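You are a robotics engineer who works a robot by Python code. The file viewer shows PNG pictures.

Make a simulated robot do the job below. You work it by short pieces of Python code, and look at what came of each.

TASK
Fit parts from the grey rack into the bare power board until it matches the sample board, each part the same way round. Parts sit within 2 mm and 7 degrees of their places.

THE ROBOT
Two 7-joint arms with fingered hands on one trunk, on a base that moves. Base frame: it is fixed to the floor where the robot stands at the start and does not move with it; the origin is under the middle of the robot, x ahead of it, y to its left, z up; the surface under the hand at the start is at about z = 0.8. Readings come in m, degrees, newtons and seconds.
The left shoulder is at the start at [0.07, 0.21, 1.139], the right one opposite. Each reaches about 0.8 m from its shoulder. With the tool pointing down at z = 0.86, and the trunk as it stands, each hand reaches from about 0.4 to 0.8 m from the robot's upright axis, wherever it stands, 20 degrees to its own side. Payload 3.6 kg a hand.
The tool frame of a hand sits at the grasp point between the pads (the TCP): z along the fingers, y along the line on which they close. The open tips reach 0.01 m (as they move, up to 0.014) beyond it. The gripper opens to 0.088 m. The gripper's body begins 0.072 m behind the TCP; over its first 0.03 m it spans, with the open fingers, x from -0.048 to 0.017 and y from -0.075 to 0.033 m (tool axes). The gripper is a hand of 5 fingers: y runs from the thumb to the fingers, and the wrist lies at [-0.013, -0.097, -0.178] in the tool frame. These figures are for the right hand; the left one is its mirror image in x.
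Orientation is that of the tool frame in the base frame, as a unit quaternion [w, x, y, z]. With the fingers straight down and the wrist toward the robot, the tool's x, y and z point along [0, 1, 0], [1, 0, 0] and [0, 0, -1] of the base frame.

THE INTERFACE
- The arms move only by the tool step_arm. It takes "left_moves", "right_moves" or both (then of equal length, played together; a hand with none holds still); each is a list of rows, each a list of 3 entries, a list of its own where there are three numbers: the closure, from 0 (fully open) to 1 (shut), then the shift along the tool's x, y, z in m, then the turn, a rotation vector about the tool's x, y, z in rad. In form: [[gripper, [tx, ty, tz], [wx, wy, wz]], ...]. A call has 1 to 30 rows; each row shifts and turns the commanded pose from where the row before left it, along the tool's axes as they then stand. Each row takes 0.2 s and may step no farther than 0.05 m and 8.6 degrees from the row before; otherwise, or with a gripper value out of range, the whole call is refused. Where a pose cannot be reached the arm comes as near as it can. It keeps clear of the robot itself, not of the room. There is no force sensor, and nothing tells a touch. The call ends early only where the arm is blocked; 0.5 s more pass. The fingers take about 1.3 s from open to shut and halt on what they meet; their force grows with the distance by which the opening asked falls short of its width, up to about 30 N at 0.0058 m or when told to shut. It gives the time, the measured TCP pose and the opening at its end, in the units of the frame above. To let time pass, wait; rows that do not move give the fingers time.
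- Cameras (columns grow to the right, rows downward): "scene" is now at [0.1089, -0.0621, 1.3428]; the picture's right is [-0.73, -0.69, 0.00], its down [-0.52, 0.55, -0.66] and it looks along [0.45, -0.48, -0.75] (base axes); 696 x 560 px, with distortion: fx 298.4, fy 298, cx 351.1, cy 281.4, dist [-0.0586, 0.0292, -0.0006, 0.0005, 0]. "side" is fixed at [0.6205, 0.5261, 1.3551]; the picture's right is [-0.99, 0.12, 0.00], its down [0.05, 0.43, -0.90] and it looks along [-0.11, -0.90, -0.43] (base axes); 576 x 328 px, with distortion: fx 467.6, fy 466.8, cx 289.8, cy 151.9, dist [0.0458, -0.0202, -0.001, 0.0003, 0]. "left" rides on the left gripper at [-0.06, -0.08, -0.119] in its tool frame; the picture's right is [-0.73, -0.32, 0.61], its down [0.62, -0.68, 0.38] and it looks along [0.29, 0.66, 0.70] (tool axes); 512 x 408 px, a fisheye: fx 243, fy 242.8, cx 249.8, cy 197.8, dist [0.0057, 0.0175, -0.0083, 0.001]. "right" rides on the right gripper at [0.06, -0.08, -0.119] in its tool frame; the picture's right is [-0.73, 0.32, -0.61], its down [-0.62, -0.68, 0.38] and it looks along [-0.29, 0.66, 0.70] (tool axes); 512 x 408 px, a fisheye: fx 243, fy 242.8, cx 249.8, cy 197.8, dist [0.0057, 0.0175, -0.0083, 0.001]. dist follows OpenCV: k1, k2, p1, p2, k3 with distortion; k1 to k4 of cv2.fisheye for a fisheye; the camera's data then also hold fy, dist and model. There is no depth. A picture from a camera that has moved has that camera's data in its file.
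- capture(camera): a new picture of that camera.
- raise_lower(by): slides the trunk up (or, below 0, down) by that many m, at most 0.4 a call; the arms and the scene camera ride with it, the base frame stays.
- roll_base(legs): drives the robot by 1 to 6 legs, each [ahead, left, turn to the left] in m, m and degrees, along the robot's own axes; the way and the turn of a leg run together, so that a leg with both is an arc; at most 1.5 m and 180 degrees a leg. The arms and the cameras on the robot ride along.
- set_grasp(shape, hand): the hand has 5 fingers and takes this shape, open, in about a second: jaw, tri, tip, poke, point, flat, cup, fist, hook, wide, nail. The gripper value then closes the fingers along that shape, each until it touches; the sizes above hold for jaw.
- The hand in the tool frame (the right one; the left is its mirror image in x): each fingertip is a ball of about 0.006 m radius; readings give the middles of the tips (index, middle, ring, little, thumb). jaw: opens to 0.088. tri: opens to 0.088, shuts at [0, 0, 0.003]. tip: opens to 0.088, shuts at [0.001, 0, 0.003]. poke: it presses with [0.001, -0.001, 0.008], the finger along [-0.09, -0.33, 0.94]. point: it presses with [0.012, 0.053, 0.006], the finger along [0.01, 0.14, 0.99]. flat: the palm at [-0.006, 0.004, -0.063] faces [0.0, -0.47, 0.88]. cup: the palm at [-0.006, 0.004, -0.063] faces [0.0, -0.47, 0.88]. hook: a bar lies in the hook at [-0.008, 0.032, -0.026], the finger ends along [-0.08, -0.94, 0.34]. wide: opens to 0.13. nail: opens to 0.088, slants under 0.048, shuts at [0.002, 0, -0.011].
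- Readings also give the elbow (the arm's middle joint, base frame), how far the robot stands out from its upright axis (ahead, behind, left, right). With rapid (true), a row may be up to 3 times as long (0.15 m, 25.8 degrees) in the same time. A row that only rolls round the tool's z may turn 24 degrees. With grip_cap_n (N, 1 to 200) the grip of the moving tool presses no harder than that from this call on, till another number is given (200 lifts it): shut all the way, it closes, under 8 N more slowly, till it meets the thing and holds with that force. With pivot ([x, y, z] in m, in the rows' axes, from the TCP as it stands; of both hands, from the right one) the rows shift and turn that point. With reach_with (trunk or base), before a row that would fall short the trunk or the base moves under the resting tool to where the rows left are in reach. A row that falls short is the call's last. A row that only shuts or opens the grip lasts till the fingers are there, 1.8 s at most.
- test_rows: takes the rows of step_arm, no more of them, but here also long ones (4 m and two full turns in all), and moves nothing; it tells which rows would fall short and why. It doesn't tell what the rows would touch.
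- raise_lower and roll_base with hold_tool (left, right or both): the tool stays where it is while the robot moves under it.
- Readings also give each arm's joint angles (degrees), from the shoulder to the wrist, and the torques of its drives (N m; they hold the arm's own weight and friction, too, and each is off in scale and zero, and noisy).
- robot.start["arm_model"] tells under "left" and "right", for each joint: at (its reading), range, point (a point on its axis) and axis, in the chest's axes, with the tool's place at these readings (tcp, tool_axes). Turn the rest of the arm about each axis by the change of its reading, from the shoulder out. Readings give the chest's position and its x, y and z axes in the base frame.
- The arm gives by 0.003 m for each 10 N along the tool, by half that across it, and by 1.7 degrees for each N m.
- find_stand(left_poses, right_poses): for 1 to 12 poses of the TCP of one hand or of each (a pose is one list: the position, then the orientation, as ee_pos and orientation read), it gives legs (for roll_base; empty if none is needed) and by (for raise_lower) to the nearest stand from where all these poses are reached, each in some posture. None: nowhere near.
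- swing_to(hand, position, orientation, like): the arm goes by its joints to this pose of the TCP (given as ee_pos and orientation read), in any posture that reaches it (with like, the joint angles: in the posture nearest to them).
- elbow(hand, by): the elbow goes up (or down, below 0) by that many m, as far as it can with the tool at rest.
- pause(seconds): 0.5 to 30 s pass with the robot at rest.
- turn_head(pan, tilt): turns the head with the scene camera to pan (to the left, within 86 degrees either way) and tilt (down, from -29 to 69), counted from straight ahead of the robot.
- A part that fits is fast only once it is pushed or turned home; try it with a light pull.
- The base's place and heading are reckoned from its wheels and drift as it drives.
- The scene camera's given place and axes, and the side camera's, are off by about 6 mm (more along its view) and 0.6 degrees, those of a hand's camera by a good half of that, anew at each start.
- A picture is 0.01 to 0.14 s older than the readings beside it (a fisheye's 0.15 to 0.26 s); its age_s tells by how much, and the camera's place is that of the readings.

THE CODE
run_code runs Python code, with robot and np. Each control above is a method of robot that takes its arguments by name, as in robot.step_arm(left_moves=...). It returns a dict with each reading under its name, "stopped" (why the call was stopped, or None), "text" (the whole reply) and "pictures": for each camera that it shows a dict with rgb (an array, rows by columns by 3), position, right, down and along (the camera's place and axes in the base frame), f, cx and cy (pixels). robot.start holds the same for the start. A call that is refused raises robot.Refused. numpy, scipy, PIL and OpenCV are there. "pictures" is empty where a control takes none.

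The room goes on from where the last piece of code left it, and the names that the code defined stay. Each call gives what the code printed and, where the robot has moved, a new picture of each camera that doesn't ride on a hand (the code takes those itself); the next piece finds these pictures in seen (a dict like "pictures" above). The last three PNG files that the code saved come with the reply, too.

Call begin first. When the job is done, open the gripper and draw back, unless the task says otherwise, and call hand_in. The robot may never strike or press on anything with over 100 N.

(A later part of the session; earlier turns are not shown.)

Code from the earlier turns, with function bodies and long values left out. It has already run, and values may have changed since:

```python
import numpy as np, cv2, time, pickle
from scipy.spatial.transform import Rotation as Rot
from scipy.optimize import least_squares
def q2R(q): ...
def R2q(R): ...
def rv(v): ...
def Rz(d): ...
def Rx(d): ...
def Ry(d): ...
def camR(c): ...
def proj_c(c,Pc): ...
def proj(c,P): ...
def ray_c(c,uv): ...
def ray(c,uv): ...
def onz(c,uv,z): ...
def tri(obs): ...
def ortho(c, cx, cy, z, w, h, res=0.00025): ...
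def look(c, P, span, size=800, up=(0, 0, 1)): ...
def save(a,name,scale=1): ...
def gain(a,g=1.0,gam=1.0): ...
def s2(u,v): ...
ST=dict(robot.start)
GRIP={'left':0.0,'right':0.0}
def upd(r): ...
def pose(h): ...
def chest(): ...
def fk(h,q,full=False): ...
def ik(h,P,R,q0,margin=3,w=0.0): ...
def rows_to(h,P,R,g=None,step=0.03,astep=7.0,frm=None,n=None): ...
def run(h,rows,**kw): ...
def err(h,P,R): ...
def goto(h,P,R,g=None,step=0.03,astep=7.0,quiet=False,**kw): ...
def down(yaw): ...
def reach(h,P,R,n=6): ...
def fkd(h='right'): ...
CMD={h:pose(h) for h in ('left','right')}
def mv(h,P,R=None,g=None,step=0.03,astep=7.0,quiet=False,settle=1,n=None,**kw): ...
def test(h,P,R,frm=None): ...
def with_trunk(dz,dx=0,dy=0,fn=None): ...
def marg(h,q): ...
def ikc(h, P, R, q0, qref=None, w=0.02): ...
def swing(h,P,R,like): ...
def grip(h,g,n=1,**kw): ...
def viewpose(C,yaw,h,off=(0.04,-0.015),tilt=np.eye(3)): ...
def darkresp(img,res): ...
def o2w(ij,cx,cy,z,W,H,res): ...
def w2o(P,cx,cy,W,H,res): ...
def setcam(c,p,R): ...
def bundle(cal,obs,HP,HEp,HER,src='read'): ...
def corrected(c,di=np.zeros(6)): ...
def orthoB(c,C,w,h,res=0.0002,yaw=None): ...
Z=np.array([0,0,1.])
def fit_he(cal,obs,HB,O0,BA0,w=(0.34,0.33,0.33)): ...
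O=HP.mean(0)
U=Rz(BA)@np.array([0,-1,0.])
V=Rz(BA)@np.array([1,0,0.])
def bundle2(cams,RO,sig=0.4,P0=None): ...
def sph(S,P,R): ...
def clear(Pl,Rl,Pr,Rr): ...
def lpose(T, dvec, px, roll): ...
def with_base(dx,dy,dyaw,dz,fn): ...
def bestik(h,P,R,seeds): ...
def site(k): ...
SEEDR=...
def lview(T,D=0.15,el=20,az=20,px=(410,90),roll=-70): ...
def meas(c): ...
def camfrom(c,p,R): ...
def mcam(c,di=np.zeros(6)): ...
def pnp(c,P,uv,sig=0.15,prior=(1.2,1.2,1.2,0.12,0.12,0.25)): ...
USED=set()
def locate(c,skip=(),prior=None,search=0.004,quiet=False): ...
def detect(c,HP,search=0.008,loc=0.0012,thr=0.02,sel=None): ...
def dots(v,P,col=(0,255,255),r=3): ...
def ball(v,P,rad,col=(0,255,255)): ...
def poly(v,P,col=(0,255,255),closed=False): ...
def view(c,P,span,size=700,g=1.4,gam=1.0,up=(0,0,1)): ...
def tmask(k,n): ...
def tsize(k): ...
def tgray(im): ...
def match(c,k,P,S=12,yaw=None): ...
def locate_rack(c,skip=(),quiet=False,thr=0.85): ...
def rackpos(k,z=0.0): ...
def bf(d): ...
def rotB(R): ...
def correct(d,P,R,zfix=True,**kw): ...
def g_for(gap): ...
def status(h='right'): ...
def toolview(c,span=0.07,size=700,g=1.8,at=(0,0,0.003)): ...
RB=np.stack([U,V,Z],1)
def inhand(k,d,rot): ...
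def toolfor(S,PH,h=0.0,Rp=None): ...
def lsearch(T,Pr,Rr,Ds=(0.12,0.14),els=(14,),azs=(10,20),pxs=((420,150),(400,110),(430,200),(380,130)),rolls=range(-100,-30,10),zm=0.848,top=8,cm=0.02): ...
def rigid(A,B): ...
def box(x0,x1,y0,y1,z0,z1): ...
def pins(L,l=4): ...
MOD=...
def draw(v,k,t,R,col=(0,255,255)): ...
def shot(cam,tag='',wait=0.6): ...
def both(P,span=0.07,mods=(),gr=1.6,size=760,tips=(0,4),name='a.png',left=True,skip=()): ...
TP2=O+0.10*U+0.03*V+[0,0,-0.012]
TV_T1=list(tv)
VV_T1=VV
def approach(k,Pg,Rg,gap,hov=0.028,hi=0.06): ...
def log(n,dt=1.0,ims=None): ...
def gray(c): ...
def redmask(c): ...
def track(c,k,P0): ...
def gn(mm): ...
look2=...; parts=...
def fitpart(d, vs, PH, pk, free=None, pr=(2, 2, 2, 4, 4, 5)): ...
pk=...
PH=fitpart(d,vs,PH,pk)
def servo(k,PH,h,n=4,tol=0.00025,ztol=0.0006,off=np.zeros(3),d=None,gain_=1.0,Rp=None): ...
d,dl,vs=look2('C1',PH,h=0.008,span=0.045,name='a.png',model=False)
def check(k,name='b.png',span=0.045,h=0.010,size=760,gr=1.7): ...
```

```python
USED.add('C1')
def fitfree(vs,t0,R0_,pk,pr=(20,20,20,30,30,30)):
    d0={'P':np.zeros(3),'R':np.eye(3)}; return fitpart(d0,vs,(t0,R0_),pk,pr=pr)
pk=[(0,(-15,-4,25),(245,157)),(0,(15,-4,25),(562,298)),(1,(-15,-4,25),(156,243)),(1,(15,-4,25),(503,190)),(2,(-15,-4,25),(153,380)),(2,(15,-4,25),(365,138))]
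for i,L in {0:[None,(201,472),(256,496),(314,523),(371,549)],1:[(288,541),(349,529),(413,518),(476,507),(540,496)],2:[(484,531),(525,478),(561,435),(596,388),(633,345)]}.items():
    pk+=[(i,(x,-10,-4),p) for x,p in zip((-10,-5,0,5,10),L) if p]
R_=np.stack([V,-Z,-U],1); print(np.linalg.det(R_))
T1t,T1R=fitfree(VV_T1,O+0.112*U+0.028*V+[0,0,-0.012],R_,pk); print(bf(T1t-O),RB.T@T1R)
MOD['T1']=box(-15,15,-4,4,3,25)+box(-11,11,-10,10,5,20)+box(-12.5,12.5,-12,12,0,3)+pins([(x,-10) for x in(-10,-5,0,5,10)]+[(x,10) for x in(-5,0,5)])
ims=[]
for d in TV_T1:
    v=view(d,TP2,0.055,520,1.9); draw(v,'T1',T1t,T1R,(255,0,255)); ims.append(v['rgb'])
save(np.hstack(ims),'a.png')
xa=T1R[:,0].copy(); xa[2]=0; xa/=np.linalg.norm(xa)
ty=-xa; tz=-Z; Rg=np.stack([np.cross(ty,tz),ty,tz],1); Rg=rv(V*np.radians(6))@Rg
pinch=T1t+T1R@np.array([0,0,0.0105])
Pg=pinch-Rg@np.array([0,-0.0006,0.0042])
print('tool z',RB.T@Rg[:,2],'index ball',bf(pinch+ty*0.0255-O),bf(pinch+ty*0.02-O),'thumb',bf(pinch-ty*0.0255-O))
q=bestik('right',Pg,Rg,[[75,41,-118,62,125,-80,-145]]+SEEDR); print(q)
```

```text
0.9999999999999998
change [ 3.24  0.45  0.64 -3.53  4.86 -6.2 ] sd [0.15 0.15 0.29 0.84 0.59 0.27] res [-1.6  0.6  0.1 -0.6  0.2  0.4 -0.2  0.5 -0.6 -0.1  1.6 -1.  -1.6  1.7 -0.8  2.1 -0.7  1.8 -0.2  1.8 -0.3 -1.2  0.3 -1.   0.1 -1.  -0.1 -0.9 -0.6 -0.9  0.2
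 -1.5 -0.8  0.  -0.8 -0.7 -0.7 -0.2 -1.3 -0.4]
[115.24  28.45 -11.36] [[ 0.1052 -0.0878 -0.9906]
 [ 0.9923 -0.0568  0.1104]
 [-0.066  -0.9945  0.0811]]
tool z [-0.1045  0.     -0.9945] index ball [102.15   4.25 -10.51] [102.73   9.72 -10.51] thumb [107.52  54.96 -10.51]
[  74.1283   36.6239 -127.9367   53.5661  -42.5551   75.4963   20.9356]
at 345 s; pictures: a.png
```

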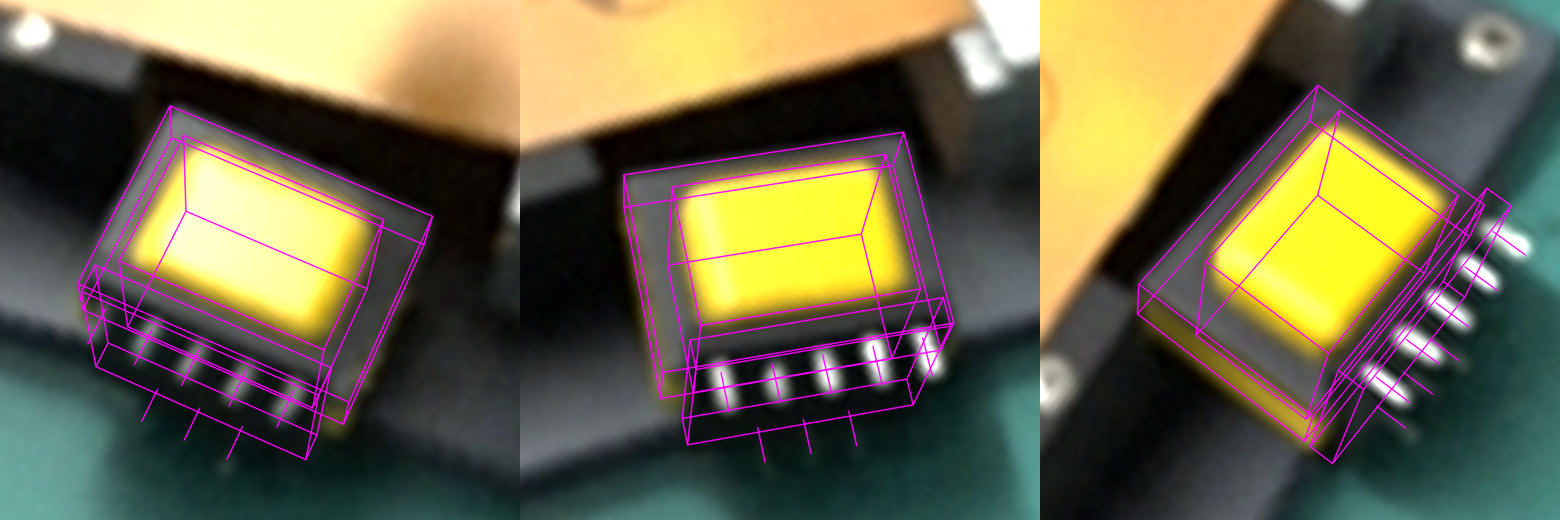

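```python
pk2=pk+[(2,(-15,4,25),(160,436)),(2,((-15,4,25),(-15,4,3)),(300,538)),(0,(5,10,-4),(307,606)),(2,(-5,10,-4),(492,575))]
R_=Rz(-6.2)@np.stack([V,-Z,-U],1)
T1t,T1R=fitfree(VV_T1,T1t,R_,pk2,pr=(20,20,20,0.6,30,30)); print(bf(T1t-O),RB.T@T1R)
xa=T1R[:,0].copy(); xa[2]=0; xa/=np.linalg.norm(xa)
ty=-xa; tz=-Z; Rg=np.stack([np.cross(ty,tz),ty,tz],1); Rg=rv(xa*np.radians(3))@Rg
pinch=T1t+T1R@np.array([0,0,0.0115])
Pg=pinch-Rg@np.array([0,-0.0006,0.0042])
print('index ball',bf(pinch+ty*0.0255-O),bf(pinch+ty*0.02-O),'thumb',bf(pinch-ty*0.0255-O))
mv('right',CMD['right'][0]+[0,0,0.02],quiet=True)
mv('right',O+0.05*U+[0,0,0.06],down(60))
upd(robot.set_grasp(shape='tip',hand='right')); GRIP['right']=0
print(test('right',Pg+[0,0,0.05],Rg)[:80])
mv('right',Pg+[0,0,0.05],Rg,g=gn(40)); grip('right',gn(40),1)
mv('right',Pg+[0,0,0.028],Rg)
d=locate(shot('right')); print(bf(d['P']-Pg),rotB(d['R']@Rg.T))
w=view(d,Pg,0.07,900,1.8); draw(w,'T1',T1t,T1R,(255,0,255)); ball(w,Pg+(d['tips'][[0,4]]+[0,0,0.0012])@Rg.T,0.006,(255,0,0)); save(w['rgb'],'a.png')
```

```text
change [ 0.39  0.09  0.16 -1.86  3.15  0.16] sd [0.12 0.09 0.27 0.41 0.45 0.25] res [-2.1  2.5 -0.4 -0.   0.2  2.5 -0.4  1.2  0.   1.7  1.9 -0.3 -2.2  1.5 -1.4  1.8 -1.2  1.3 -0.7  1.1 -0.7 -0.8 -0.1 -0.8 -0.3 -1.  -0.3 -1.2 -0.8 -1.3  0.2
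 -1.  -0.8  0.3 -0.7 -0.6 -0.6 -0.3 -1.1 -0.8 -1.2 -3.3 -1.5  0.7 -0.8 -0.5 -4.3]
[115.63  28.53 -11.21] [[ 0.1041 -0.0548 -0.9931]
 [ 0.9938 -0.0325  0.106 ]
 [-0.038  -0.998   0.0511]]
index ball [101.55   4.39 -10.62] [102.13   9.86 -10.62] thumb [106.87  55.11 -10.62]
right cmd [ 0.4308 -0.2473  0.8915] read-cmd mm [2.6 7.7 0.3] deg [ 0.11 -0.03 -6.11] gap 0.0214 q [  98   58 -146  108   78   -5   -2]
every row is in reach
right fingertips at the last pose, as now bent (base frame
right cmd [ 0.4416 -0.308   0.8751] read-cmd mm [-4.4  7.2  0.5] deg [ 0.36  0.06 -6.  ] gap 0.04 q [  76   47 -114   69  124  -79 -140]
right cmd [ 0.4416 -0.308   0.8531] read-cmd mm [-3.   4.8  1.1] deg [ 0.01 -0.04 -5.91] gap 0.04 q [  75   44 -117   65  127  -76 -144]
right n 8 med res 0.12 di [-0.12  0.44 -1.01 -0.02  0.02  0.03]
[-4.14 -4.37 28.18] [ 0.03  0.   -5.87]
at 356 s; pictures: scene, side, a.png
```

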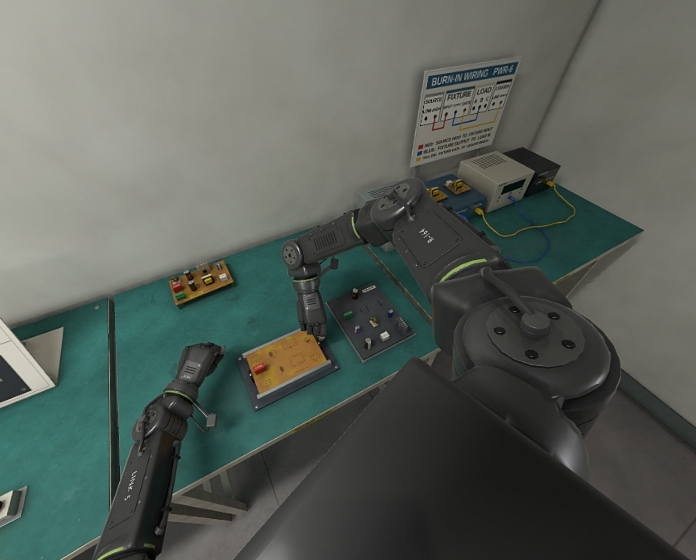

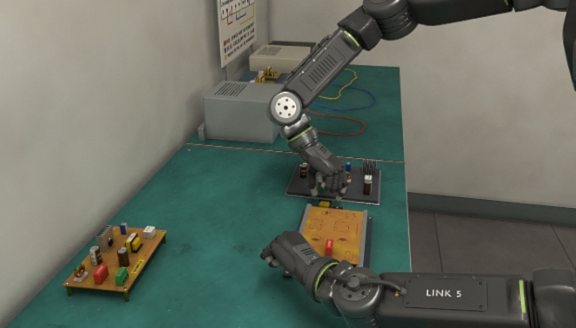

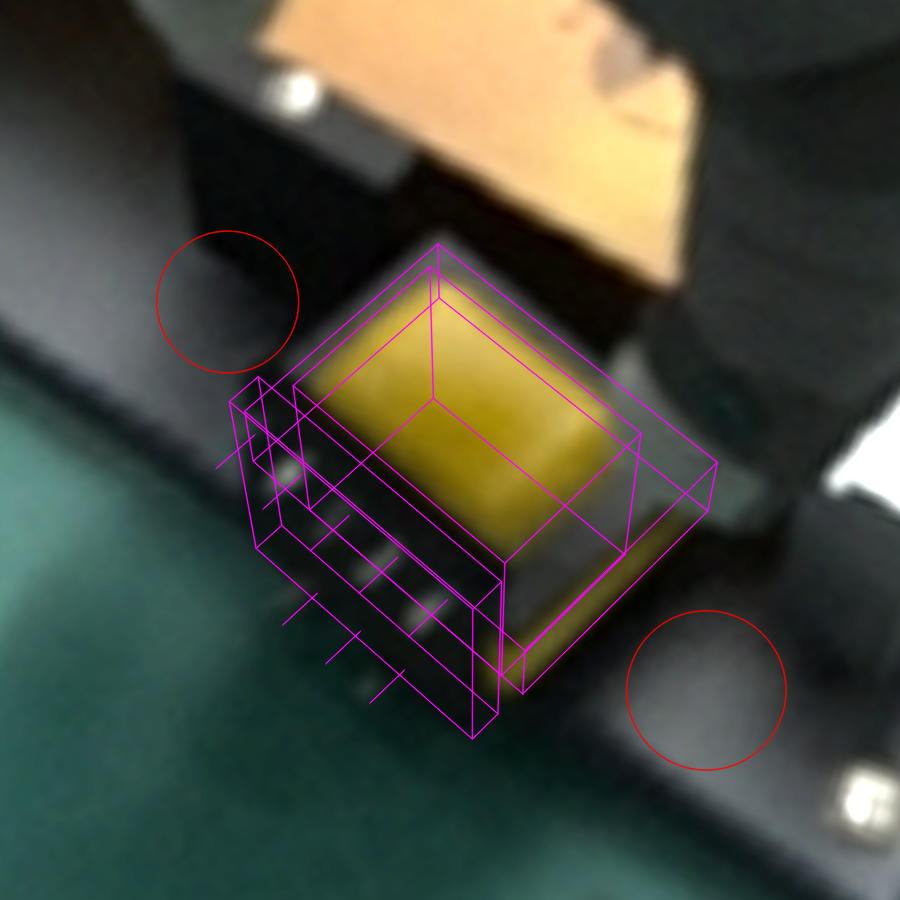

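```python
def mv(h,P,R=None,g=None,step=0.03,astep=7.0,quiet=False,settle=1,n=None,retry=1,**kw):
    P=np.asarray(P,float); R=CMD[h][1] if R is None else R
    rows=rows_to(h,P,R,g,step,astep,frm=CMD[h],n=n)
    rows+= [[rows[-1][0],[0,0,0],[0,0,0]]]*settle
    r=run(h,rows,**kw)
    CMD[h]=(P.copy(),R.copy())
    e=err(h,P,R)
    if r.get('stopped') or np.abs(e[0]).max()>5.5 or np.abs(e[1]).max()>1.3:
        print('!! off aim',e[0].round(1),e[1].round(1),ST[h+'_joint angles'],[l for l in r['text'].split('\n') if 'short' in l or 'block' in l]); CMD[h]=pose(h)
        if retry and not r.get('stopped'): return mv(h,P,R,g,step,astep,quiet,settle,None,retry-1,**kw)
        raise RuntimeError('move failed')
    if not quiet: print(h,'cmd',P,'read-cmd mm',e[0].round(1),'deg',e[1].round(2),'gap',ST[h+'_finger_gap'],'q',np.round(ST[h+'_joint angles']).astype(int))
    return r
CMD['right']=(d['P']-d['di'][:3]*1e-3,d['R'].copy())
correct(d,Pg+[0,0,0.02],Rg,step=0.006,astep=4)
d=locate(shot('right')); print(bf(d['P']-Pg),rotB(d['R']@Rg.T))
w1=view(d,Pg,0.07,760,1.8); draw(w1,'T1',T1t,T1R,(255,0,255))
correct(d,Pg+[0,0,0.008],Rg,step=0.004)
d=locate(shot('right')); print(bf(d['P']-Pg),rotB(d['R']@Rg.T))
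w=view(d,Pg,0.07,760,2.2); draw(w,'T1',T1t,T1R,(255,0,255)); ball(w,d['P']+(d['tips'][[0,4]]+[0,0,0.0012])@d['R'].T,0.006); save(np.hstack([w1['rgb'],w['rgb']]),'a.png')
```

```text
correct by [ 4.14  4.37 -8.18] [-0.03 -0.    5.87]
right n 6 med res 0.11 di [-0.06 -0.49 -1.78 -0.03  0.01  0.19]
[-0.44  0.04 19.77] [-0.08  0.15  0.1 ]
  correct by [  0.44  -0.04 -11.77] [ 0.08 -0.15 -0.1 ]
right n 7 med res 0.09 di [ 0.12 -0.74 -1.72 -0.02  0.01  0.19]
[0.5  0.12 7.52] [ 0.1  -0.08  0.1 ]
at 360 s; pictures: scene, side, a.png
```

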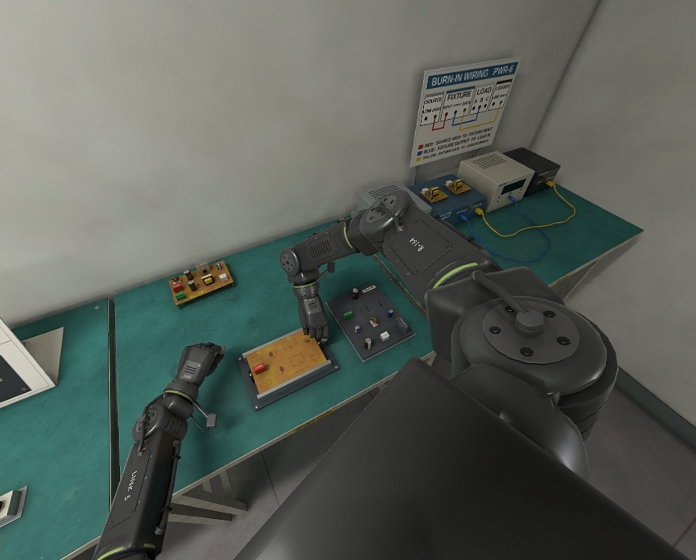

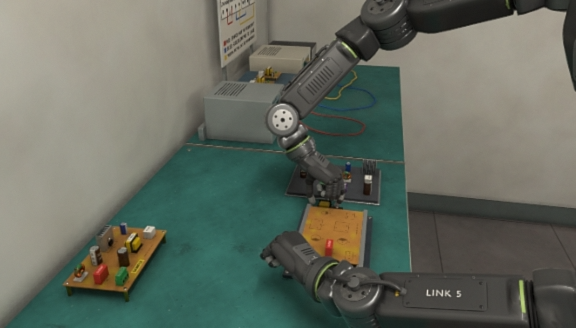

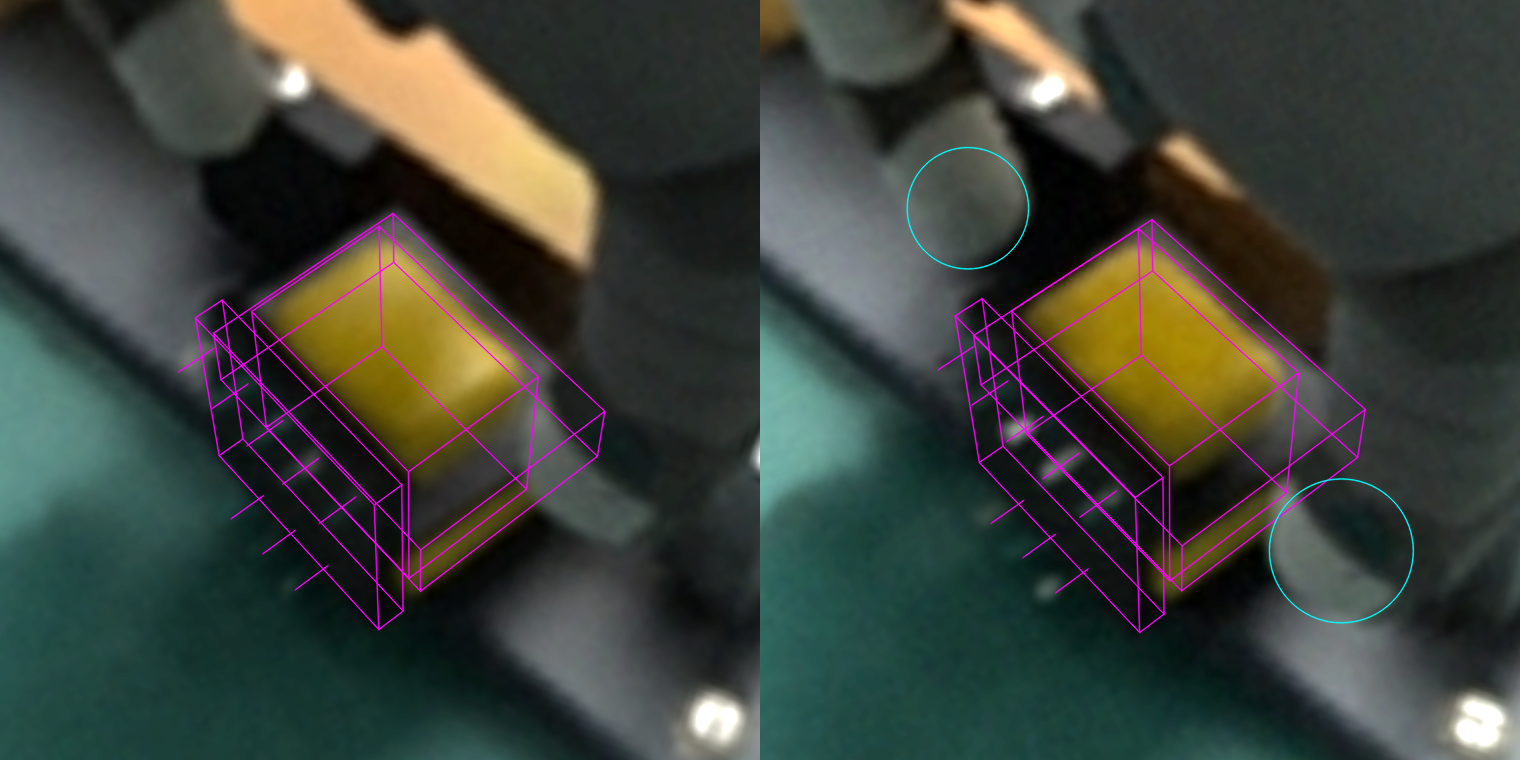

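```python
Pg=Pg+[0,0,-0.0004]
correct(d,Pg,Rg,step=0.003)
d=locate(shot('right')); print(bf(d['P']-Pg),rotB(d['R']@Rg.T))
def ecc(a,b,box_=(60,340,60,340),f=None):
    f=f or (lambda v:v.astype(np.float32).mean(2))
    A=f(toolview(a,0.05,400,1.0,at=TRK)['rgb']); B=f(toolview(b,0.05,400,1.0,at=TRK)['rgb'])
    A=A[box_[0]:box_[1],box_[2]:box_[3]]; B=B[box_[0]:box_[1],box_[2]:box_[3]]
    try:
        _,W=cv2.findTransformECC(A,B,np.eye(2,3,dtype=np.float32),cv2.MOTION_EUCLIDEAN,(3,80,1e-5),None,3)
        ctr=np.array([A.shape[1]/2,A.shape[0]/2,1]); return ((W@ctr-ctr[:2])*0.125).round(2),round(float(np.degrees(np.arctan2(W[1,0],W[0,0]))),1)
    except Exception as e: return None
TRK=(0,0,0.003)
FY=lambda v:np.clip((np.minimum(v[...,0],v[...,1]).astype(np.float32)-2.0*v[...,2]-3)/10,0,1)
FEAT=FY; REFS=None
def log(n,dt=1.0,ims=None,ref=False):
    global REFS
    for i in range(n):
        c=shot('right',wait=dt)
        if ref and i==0: REFS=c
        print(round(ST['time'],1),ST['right_finger_gap'],(np.array(ST['right_fingertips'])[[0,1,4]]*1000).round(1).tolist(),ecc(REFS,c,f=FEAT))
    if ims is not None: ims.append(toolview(c,0.06,500,2.2)['rgb'])
ims=[]; log(1,0.5,ims,ref=True)
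grip('right',gn(28.8),2); status(); log(5,ims=ims)
save(np.hstack(ims),'a.png')
```

```text
correct by [-0.5  -0.12 -7.92] [-0.1   0.08 -0.1 ]
right n 5 med res 0.08 di [-0.01 -1.28 -0.9   0.01 -0.01 -0.1 ]
[ 0.76 -0.42  0.98] [ 0.09 -0.03 -0.19]
361.9 0.04 [[0.1, 25.9, 3.5], [-6.7, -3.0, -39.6], [0.9, -27.0, 2.2]] None
gap 0.0279 tips [[-0.1, 20.5, 3.1], [-7.4, -1.9, -46.2], [0.5, -20.8, 2.0]]
364.6 0.0258 [[-0.1, 20.5, 4.7], [-7.7, -3.3, -41.7], [-0.1, -21.3, 2.6]] None
365.6 0.0258 [[-0.1, 20.5, 4.7], [-7.7, -3.3, -41.7], [-0.1, -21.3, 2.6]] None
366.6 0.0258 [[-0.1, 20.5, 4.7], [-7.7, -3.3, -41.7], [-0.1, -21.3, 2.6]] None
367.6 0.0258 [[-0.1, 20.5, 4.7], [-7.7, -3.3, -41.7], [-0.1, -21.3, 2.6]] None
368.6 0.0258 [[-0.1, 20.5, 4.7], [-7.7, -3.3, -41.7], [-0.1, -21.3, 2.6]] None
at 369 s; pictures: scene, side, a.png
```

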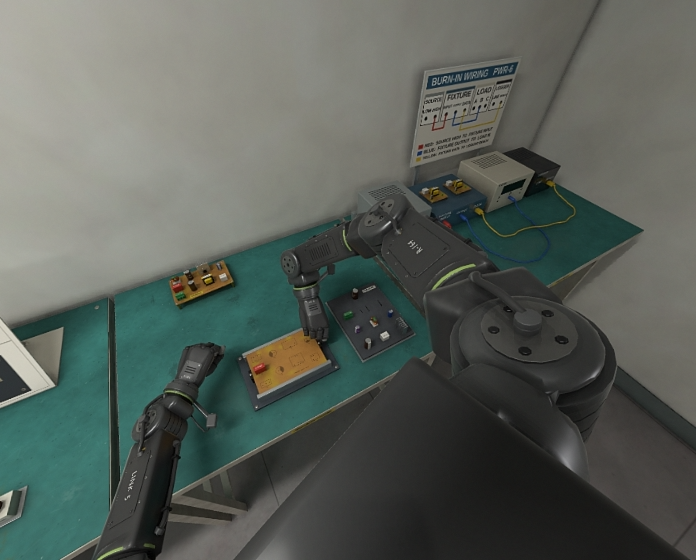

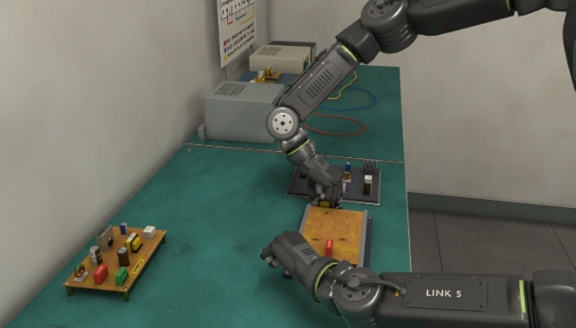

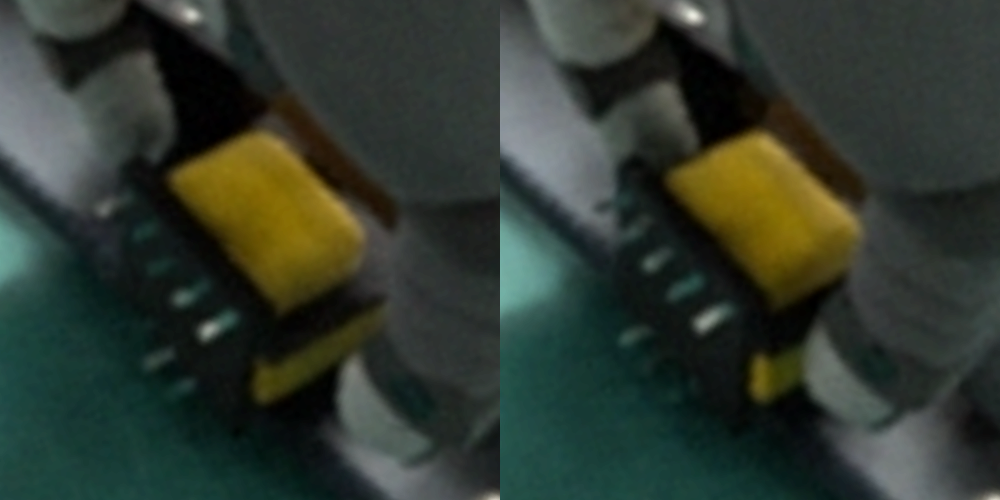

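```python
FY=lambda v:np.clip((np.minimum(v[...,0],v[...,1]).astype(np.float32)-2.0*v[...,2]-3)/10,0,1).astype(np.float32); FEAT=FY
ims=[]; log(1,0.5,ims,ref=True)
dG=locate(REFS)
mv('right',CMD['right'][0]+[0,0,0.003]+0.0005*U,step=0.0015,quiet=True); log(4,ims=ims)
save(np.hstack(ims),'a.png')
```

```text
369.1 0.0258 [[-0.1, 20.5, 4.7], [-7.7, -3.3, -41.7], [-0.1, -21.3, 2.6]] (array([0., 0.]), 0.0)
right n 7 med res 0.17 di [ 0.09 -0.82 -1.14 -0.02  0.02 -0.04]
371.0 0.0257 [[-0.1, 20.5, 4.7], [-7.7, -3.3, -41.7], [-0.1, -21.3, 2.6]] (array([0.08, 0.24]), -0.6)
372.0 0.0257 [[-0.1, 20.5, 4.7], [-7.7, -3.3, -41.7], [-0.1, -21.3, 2.6]] (array([0.08, 0.3 ]), -0.0)
373.0 0.0257 [[-0.1, 20.5, 4.7], [-7.7, -3.3, -41.7], [-0.1, -21.3, 2.6]] (array([0.08, 0.29]), -0.3)
374.0 0.0257 [[-0.1, 20.5, 4.7], [-7.7, -3.3, -41.7], [-0.1, -21.3, 2.6]] (array([-0.  ,  0.29]), -0.3)
at 374 s; pictures: scene, side, a.png
```

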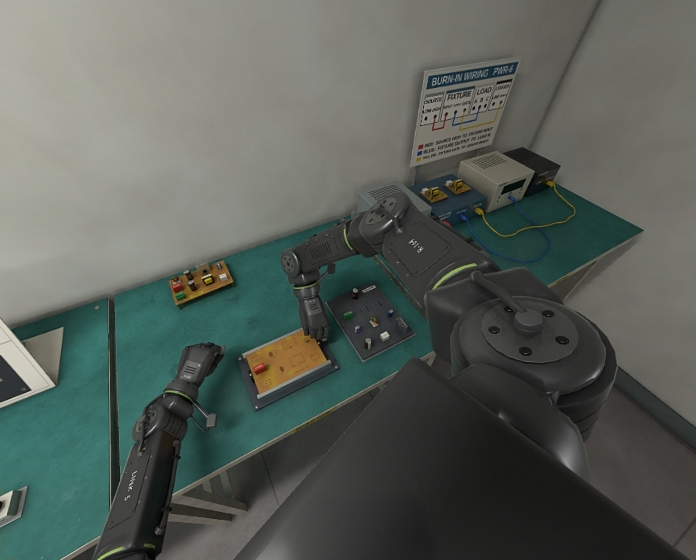

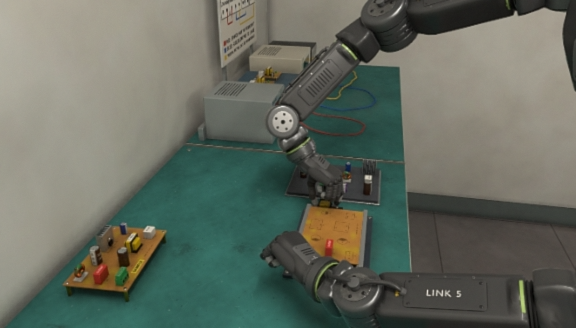

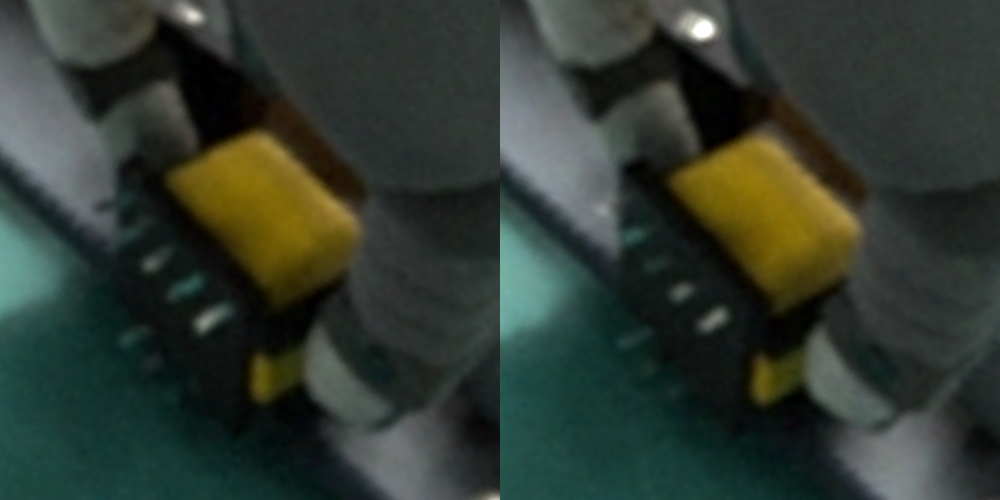

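```python
PH=(dG['R'].T@(T1t-dG['P']),dG['R'].T@T1R)
ZT=0.8003
Q=O+0.06*U+0.15*V; Q[2]=ZT+0.0112
def lying(psi):
    ty=Rz(psi)@np.array([1,0,0.]); x=-ty; y=-Z; return np.stack([x,y,np.cross(x,y)],1)
def lean_grasp(t,R,al,zp=0.0125):
    Rp=np.stack([[0,-1,0],[-1,0,0],[0,0,-1]],1).astype(float)   # tool axes in the part frame at alpha=0
    Rt=R@rv([np.radians(al),0,0])@Rp
    return t+R@np.array([0,0,zp])-Rt@np.array([0,-0.0004,0.0042]),Rt
for psi in (-18,0,20,45,70):
    Rl2=lying(psi); t=Q-Rl2@np.array([0,0,0.0125])
    P1,R1=lean_grasp(t,Rl2,90); P2,R2=lean_grasp(t,Rl2,45)
    o=[]
    for P,R in((P1,R1),(P2,R2)):
        q=bestik('right',P,R,SEEDR); o.append(None if q is None else (q.round(0),int(marg('right',q).min())))
    print(psi,o,RB.T@R1[:,2],RB.T@R2[:,2])
P3,R3=lean_grasp(site('T1'),RB,45); print(RB.T@R3, bestik('right',P3,R3,SEEDR))
mv('right',CMD['right'][0]+[0,0,0.01]+0.005*U,step=0.003,quiet=True); log(1)
mv('right',CMD['right'][0]+[0,0,0.03],step=0.005,quiet=True); log(1)
```

```text
-18 [(array([ 41.,  44., -69.,  76.,  22., -49.,  70.]), 32), (array([ 44.,  50., -88.,  60.,  28.,  12., 102.]), 57)] [-0. -0. -1.] [-0.7071 -0.0014 -0.7071]
0 [(array([ 44.,  47., -74.,  75.,  34., -35.,  50.]), 46), (array([ 48.,  41., -90.,  36.,  -2.,  39., 123.]), 34)] [-0. -0. -1.] [-0.6721 -0.2198 -0.7071]
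20 [(array([ 43.,  47., -71.,  69.,  65., -27.,   3.]), 53), None] [-0. -0. -1.] [-0.5564 -0.4364 -0.7071]
45 [(array([ 56.,  45., -90.,  55., -58.,  31., 117.]), 50), None] [-0. -0. -1.] [-0.3198 -0.6306 -0.7071]
70 [(array([ 58.,  33., -87.,  29., -46.,  56.,  81.]), 24), None] [-0. -0. -1.] [-0.0233 -0.7067 -0.7071]
[[ 0.     -1.     -0.    ]
 [-0.7071  0.      0.7071]
 [-0.7071  0.     -0.7071]] [ 15.4856  62.1691 -66.8544 113.156  -24.6314 -24.7513  20.2452]
376.1 0.0257 [[-0.1, 20.5, 4.7], [-7.7, -3.3, -41.7], [-0.1, -21.3, 2.6]] (array([0.12, 0.37]), 0.1)
379.1 0.0257 [[-0.1, 20.5, 4.7], [-7.7, -3.3, -41.7], [-0.1, -21.3, 2.6]] (array([0.02, 0.49]), -0.4)
at 379 s; pictures: scene, side
```

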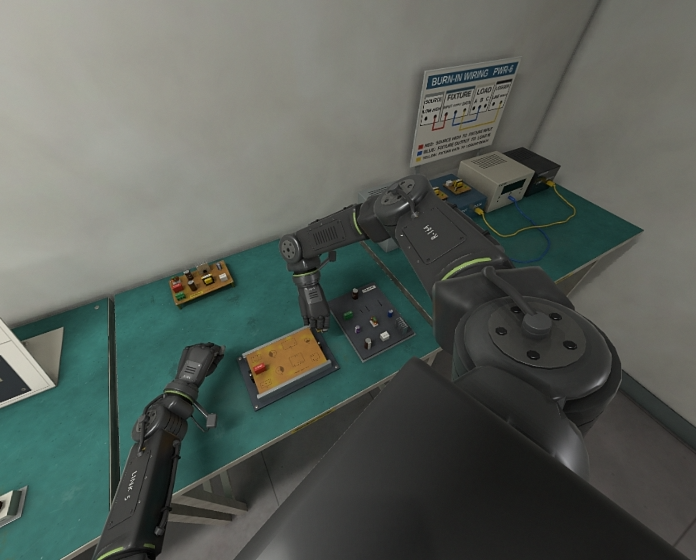

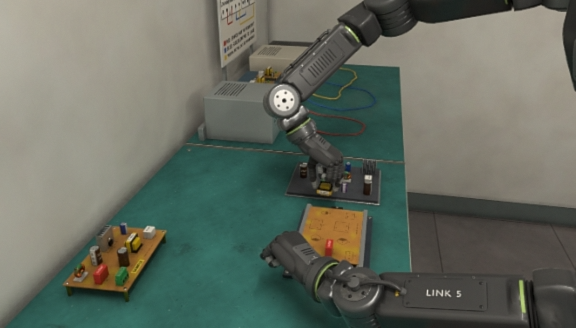

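```python
Rl2=lying(-18); tQ=Q+[0,0,0.0012]-Rl2@np.array([0,0,0.0125])
RQ=Rl2@PH[1].T; PQ=tQ-RQ@PH[0]
mv('left',CMD['left'][0]+[0,0,0.06],quiet=True)
p0,r0=CMD['right']; dv=Rot.from_matrix(RQ@r0.T).as_rotvec()
if dv[2]>0: dv=dv*(1-2*np.pi/np.linalg.norm(dv))
print(np.degrees(dv))
for f in (0.25,0.5,0.75,1.0):
    P=p0+(PQ-p0)*f; P[2]=p0[2]; R=rv(dv*f)@r0
    t=test('right',P,R)
    if not t.startswith('every'): print(t); break
    mv('right',P,R,step=0.012,astep=3.5); log(1,0.6)
    if ST['right_finger_gap']<0.02: break
else:
    mv('right',PQ+[0,0,0.008],RQ,step=0.006); log(1,0.6)
    d=locate(shot('right')); dl=locate(shot('left',wait=0)); t,R=parts(d,PH); print(bf(t-tQ))
    vs=[view(d,Q,0.07,760,1.8),view(dl,Q,0.09,760,1.2)]
    for v in vs: draw(v,'T1',t,R,(255,0,255))
    save(np.hstack([v['rgb'] for v in vs]),'a.png')
```

```text
[  -1.669     5.3608 -173.6995]
right cmd [ 0.4729 -0.3108  0.8694] read-cmd mm [0.1 1.5 0.2] deg [ 0.23 -0.12 -0.01] gap 0.0257 q [  73   50 -112   64  137  -65 -120]
384.0 0.0257 [[-0.1, 20.5, 4.7], [-7.7, -3.3, -41.7], [-0.1, -21.3, 2.6]] (array([0.11, 0.35]), 1.0)
right cmd [ 0.5059 -0.308   0.8694] read-cmd mm [-2.2  1.6 -1.3] deg [0.43 0.02 0.07] gap 0.0257 q [  73   57 -112   75  140  -37  -86]
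387.6 0.0257 [[-0.1, 20.5, 4.7], [-7.7, -3.3, -41.7], [-0.1, -21.3, 2.6]] (array([0.67, 0.24]), 2.3)
right cmd [ 0.5389 -0.3052  0.8694] read-cmd mm [-0.1  1.6 -1.2] deg [ 0.1  0.  -0.1] gap 0.0257 q [ 46  58 -72  86  66 -32   5]
392.3 0.0257 [[-0.1, 20.5, 4.7], [-7.7, -3.3, -41.7], [-0.1, -21.3, 2.6]] (array([0.36, 0.41]), 0.6)
right cmd [ 0.5719 -0.3024  0.8694] read-cmd mm [-1.6  0.7 -0.6] deg [ 0.12 -0.34  0.03] gap 0.0257 q [ 42  48 -63  86  28 -58  64]
396.1 0.0257 [[-0.1, 20.5, 4.7], [-7.7, -3.3, -41.7], [-0.1, -21.3, 2.6]] (array([0.33, 0.9 ]), -0.1)
right cmd [ 0.5719 -0.3024  0.8253] read-cmd mm [-2.1  1.4  0.6] deg [ 0.14 -0.18 -0.22] gap 0.0257 q [ 39  44 -63  78  25 -53  65]
398.7 0.0257 [[-0.1, 20.5, 4.7], [-7.7, -3.3, -41.7], [-0.1, -21.3, 2.6]] (array([0.32, 1.01]), 0.3)
no holes
left n 20 med res 0.12 di [0.23 0.29 0.4  0.06 0.08 0.09]
[-0.43 -1.27  8.61]
at 399 s; pictures: scene, side, a.png
```

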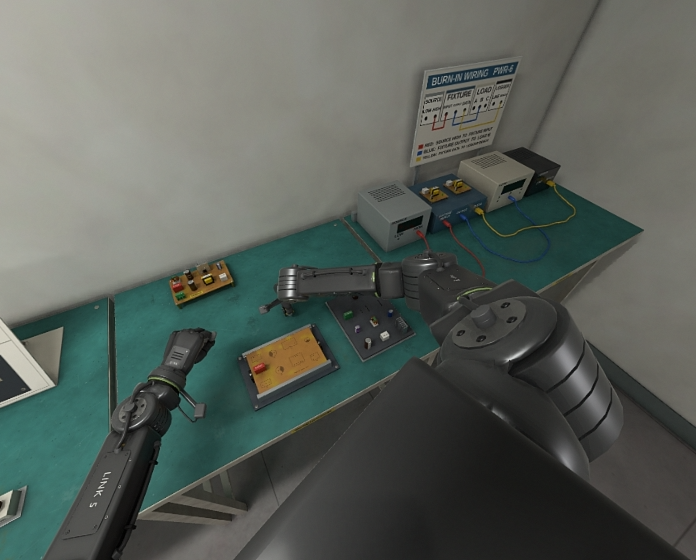

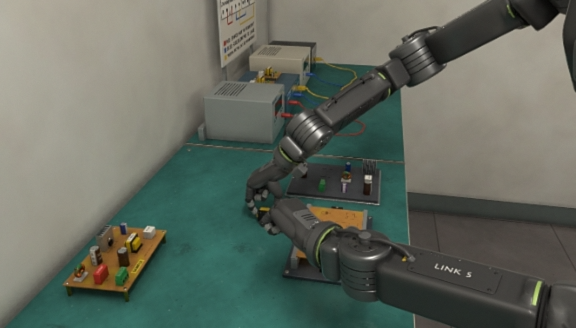

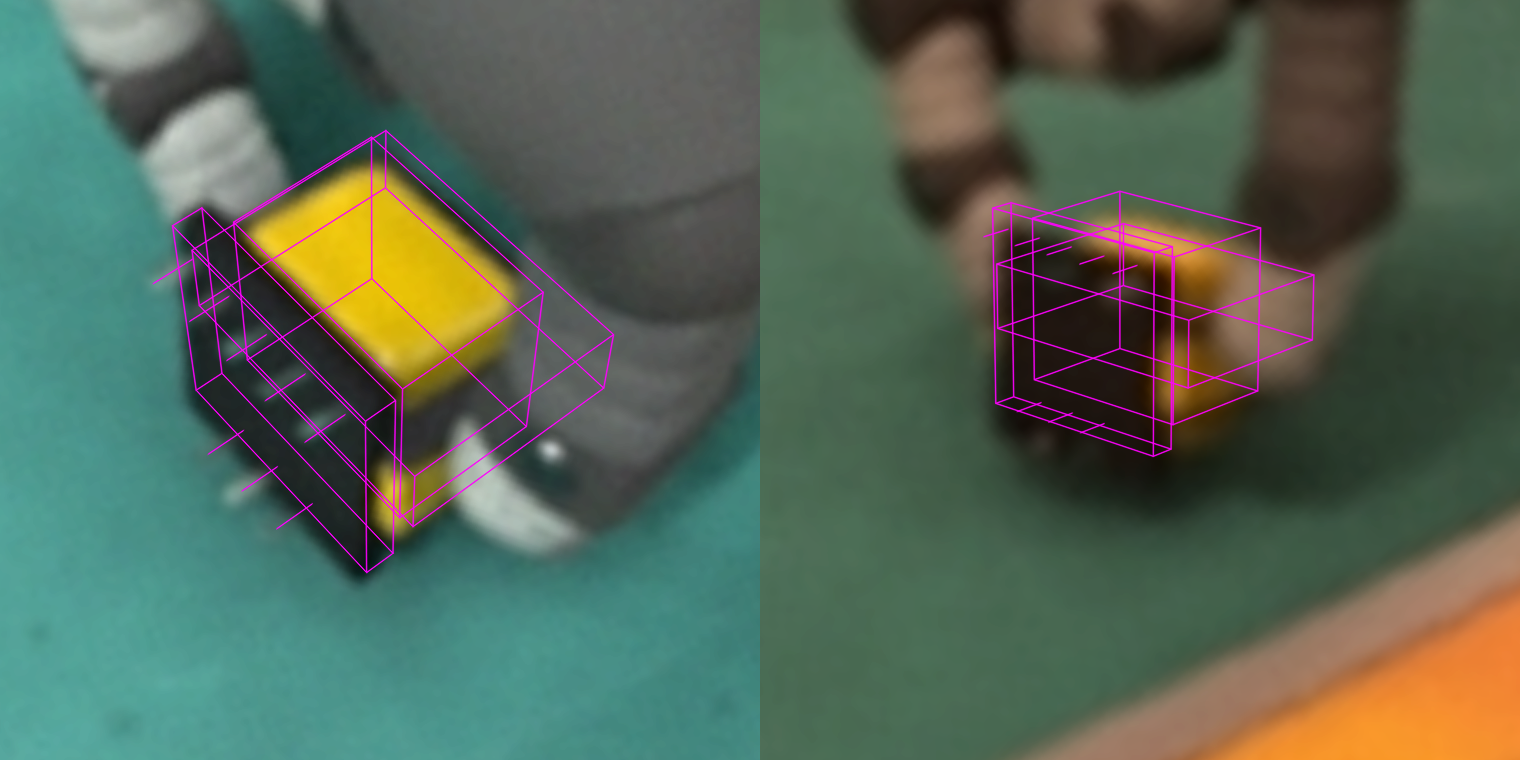

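```python
mv('right',CMD['right'][0]+[0,0,-0.0065],step=0.002,quiet=True); log(1,0.5)
grip('right',gn(42),2)
mv('right',CMD['right'][0]+[0,0,0.03],step=0.008,quiet=True)
tv=[]
for yaw,h,off in [(-18,0.86,(0.025,0.0)),(50,0.86,(0.03,-0.0))]:
    P,R=viewpose(Q,yaw,h,off)
    mv('right',P,R); tv.append(locate(shot('right','T1')))
dl=locate(shot('left')); tv.append(dl)
VV=[view(d,Q,0.06,700,g) for d,g in zip(tv,(1.8,1.8,1.4))]
save(np.hstack([v['rgb'] for v in VV[:2]]),'a.png'); save(VV[2]['rgb'],'b.png')
```

```text
401.1 0.0259 [[-0.1, 20.5, 4.7], [-7.7, -3.3, -41.7], [-0.1, -21.3, 2.6]] (array([0.61, 0.71]), 1.0)
right cmd [ 0.5626 -0.3272  0.86  ] read-cmd mm [-0.1  2.4 -1.2] deg [ 0.16 -0.03 -0.23] gap 0.0405 q [ 40  51 -63  86  26 -54  66]
right n 5 med res 0.12 di [ 0.23 -0.11 -0.47  0.   -0.01  0.15]
right cmd [ 0.5933 -0.3227  0.86  ] read-cmd mm [-0.6  0.9  1.2] deg [0.15 0.07 0.01] gap 0.0415 q [ 51  44 -66  52 106 -48 -63]
right n 21 med res 0.13 di [ 0.02 -0.13 -0.16  0.12  0.1   0.17]
left n 20 med res 0.13 di [0.18 0.35 0.53 0.14 0.09 0.14]
at 409 s; pictures: scene, side, a.png, b.png
```

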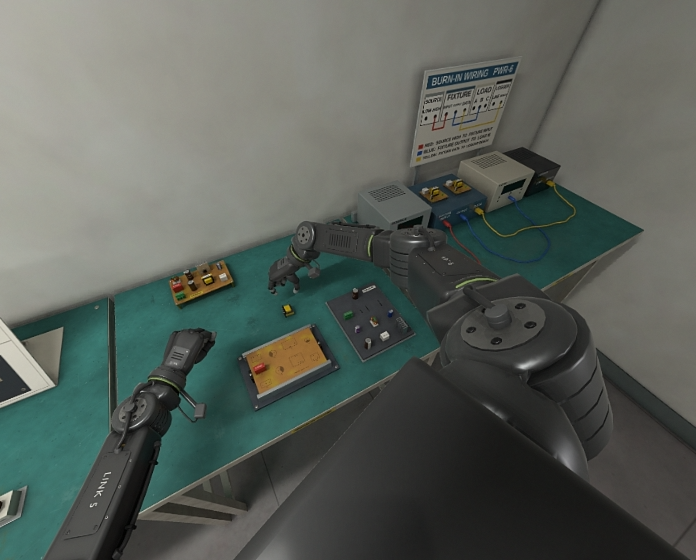

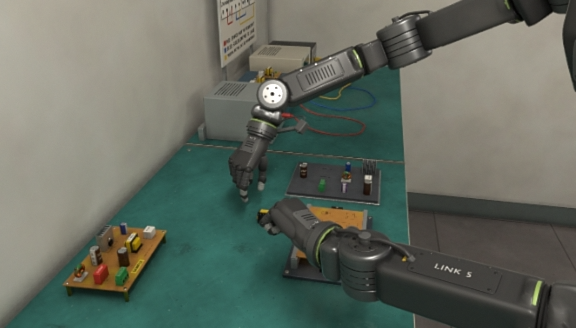

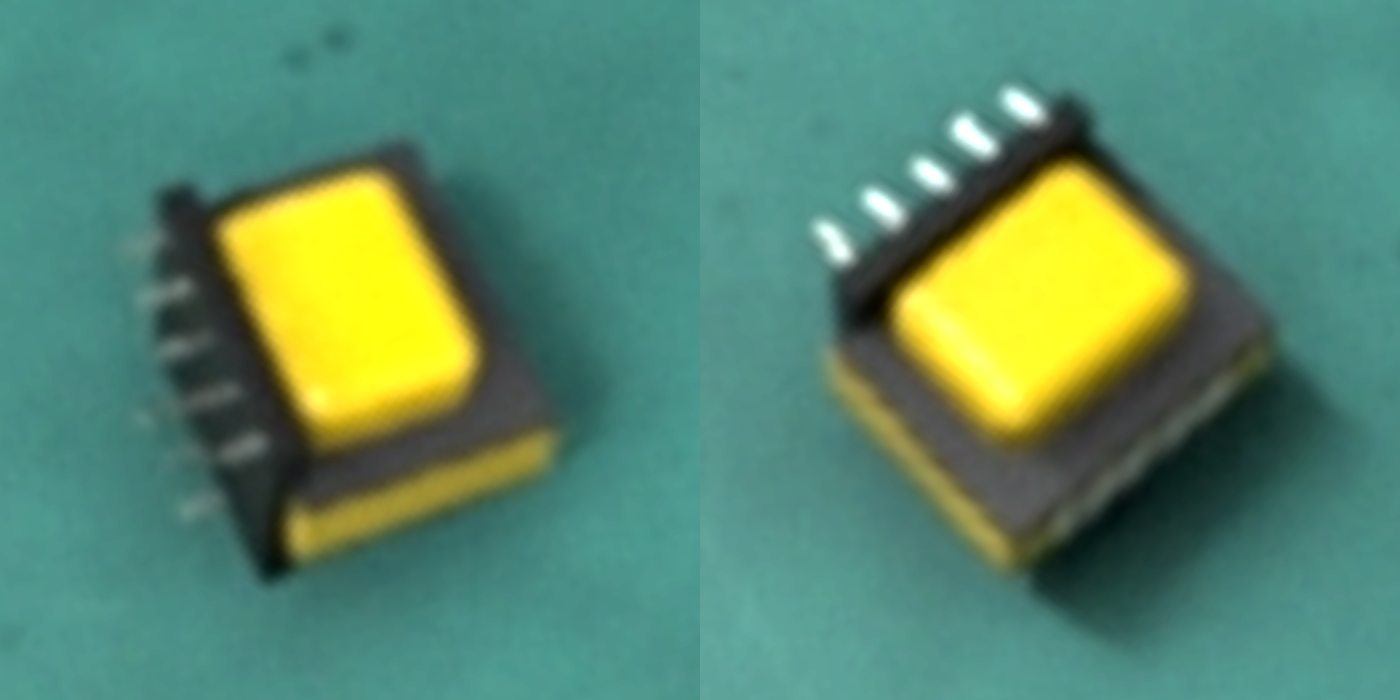

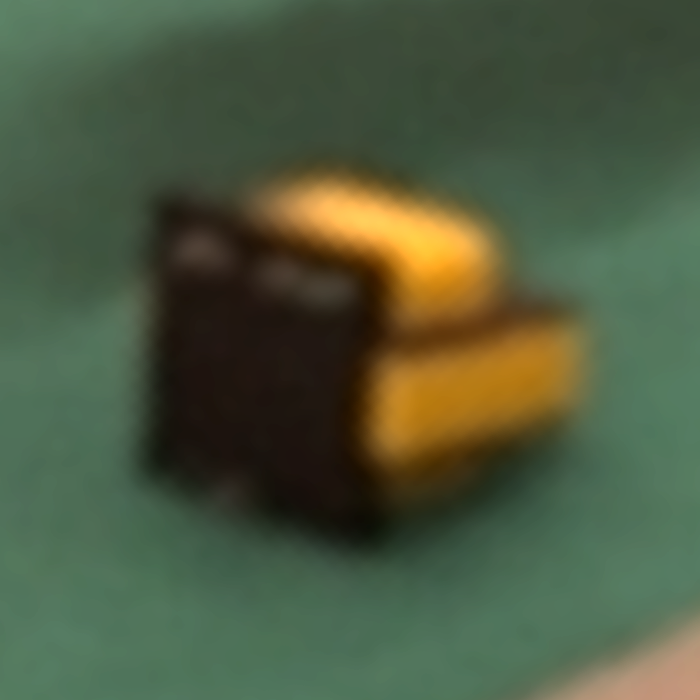

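```python
pk=[(0,(-15,-4,25),(408,140)),(0,(15,-4,25),(558,424)),(0,(15,4,25),(553,466)),(0,(15,-4,3),(285,512)),(0,(15,4,3),(295,564)),(0,(12.5,12,0),(266,585),8),(0,(10,-10,-4.3),(218,456)),(0,(-10,-10,-4.3),(122,245)),
(1,(15,-4,25),(318,535)),(1,(-15,-4,25),(576,328)),(1,(15,4,25),(313,577)),(1,(15,-4,3),(130,342))]+[(1,(x,-10,-4.3),p) for x,p in zip((10,5,0,-5,-10),[(115,220),(166,188),(216,157),(256,116),(303,87)])]+\
[(2,(15,-4,25),(583,310),7),(2,(15,4,25),(586,405),7),(2,(15,4,3),(380,470),7),(2,(15,-4,3),(375,362),7),(2,(-12.5,-12,0),(155,200),9),(2,(-12.5,12,0),(143,470),9),(2,(12.5,12,0),(355,552),9)]
T1t,T1R=fitfree(VV,tQ,Rl2,pk); print(bf(T1t-O),RB.T@T1R,'core centre z',(T1t+T1R@[0,0,0.013])[2])
ims=[]
for d,g in zip(tv,(1.8,1.8,1.4)):
    v=view(d,Q,0.055,520,g); draw(v,'T1',T1t,T1R,(255,0,255)); ims.append(v['rgb'])
save(np.hstack(ims),'a.png')
AL=50
Pg,Rg=lean_grasp(T1t,T1R,AL,0.0135); print(Pg,RB.T@Rg)
mv('right',Pg+[0,0,0.06],down(-18)); mv('right',Pg+[0,0,0.045],Rg,g=gn(42))
mv('right',Pg+[0,0,0.022],Rg,step=0.008)
d=locate(shot('right')); dl=locate(shot('left',wait=0)); print(bf(d['P']-Pg),rotB(d['R']@Rg.T))
vs=[view(d,Q,0.08,760,1.8),view(dl,Q+0.02*U+[0,0,0.025],0.14,760,1.3)]
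for v in vs: draw(v,'T1',T1t,T1R,(255,0,255)); ball(v,d['P']+(d['tips'][[0,4]]+[0,0,0.0012])@d['R'].T,0.006)
save(np.hstack([v['rgb'] for v in vs]),'b.png')
```

```text
change [-0.55  0.2   0.4   0.2   3.67 -1.18] sd [0.11 0.13 0.24 0.67 0.73 0.37] res [ 1.   0.4 -0.4  1.  -2.5  0.8  6.   1.1  2.4 -2.1 -1.  -0.9 -4.2  1.3 -2.1  2.2 -2.6  1.5  0.5 -1.7 -1.8 -1.5  1.3  1.6  2.   0.2  1.1 -0.4  0.2 -1.2  1.7
  0.6  1.2 -0.4 -0.9  0.3 -2.2 -0.5  2.4 -2.1  3.8  0.  -1.4 -0.  -1.  -0.2 -1.1 -0.6]
[ 46.95 150.18 -18.43] [[-0.0187 -0.064   0.9978]
 [-0.9998  0.0041 -0.0185]
 [-0.0029 -0.9979 -0.0641]] core centre z 0.8122719727968013
[ 0.5695 -0.3066  0.8153] [[-0.7232  0.0187 -0.6904]
 [ 0.0115  0.9998  0.015 ]
 [ 0.6905  0.0029 -0.7233]]
right cmd [ 0.5695 -0.3066  0.8753] read-cmd mm [-2.1  0.4 -0.3] deg [ 0.04 -0.25 -0.07] gap 0.0406 q [ 45  50 -68  88  26 -57  70]
right cmd [ 0.5695 -0.3066  0.8603] read-cmd mm [-1.8  2.3 -0.1] deg [-0.13 -0.06 -0.12] gap 0.0406 q [ 50  58 -92  75  71   4  62]
right cmd [ 0.5695 -0.3066  0.8373] read-cmd mm [-1.1  1.  -0.6] deg [ 0.04 -0.12 -0.05] gap 0.0406 q [ 52  55 -98  70  69   9  67]
right n 11 med res 0.09 di [-1.13 -0.29 -0.48  0.01 -0.    0.13]
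left n 20 med res 0.11 di [0.18 0.27 0.53 0.13 0.1  0.07]
[ 0.13 -1.68 21.52] [0.04 0.05 0.1 ]
at 417 s; pictures: scene, side, a.png, b.png
```

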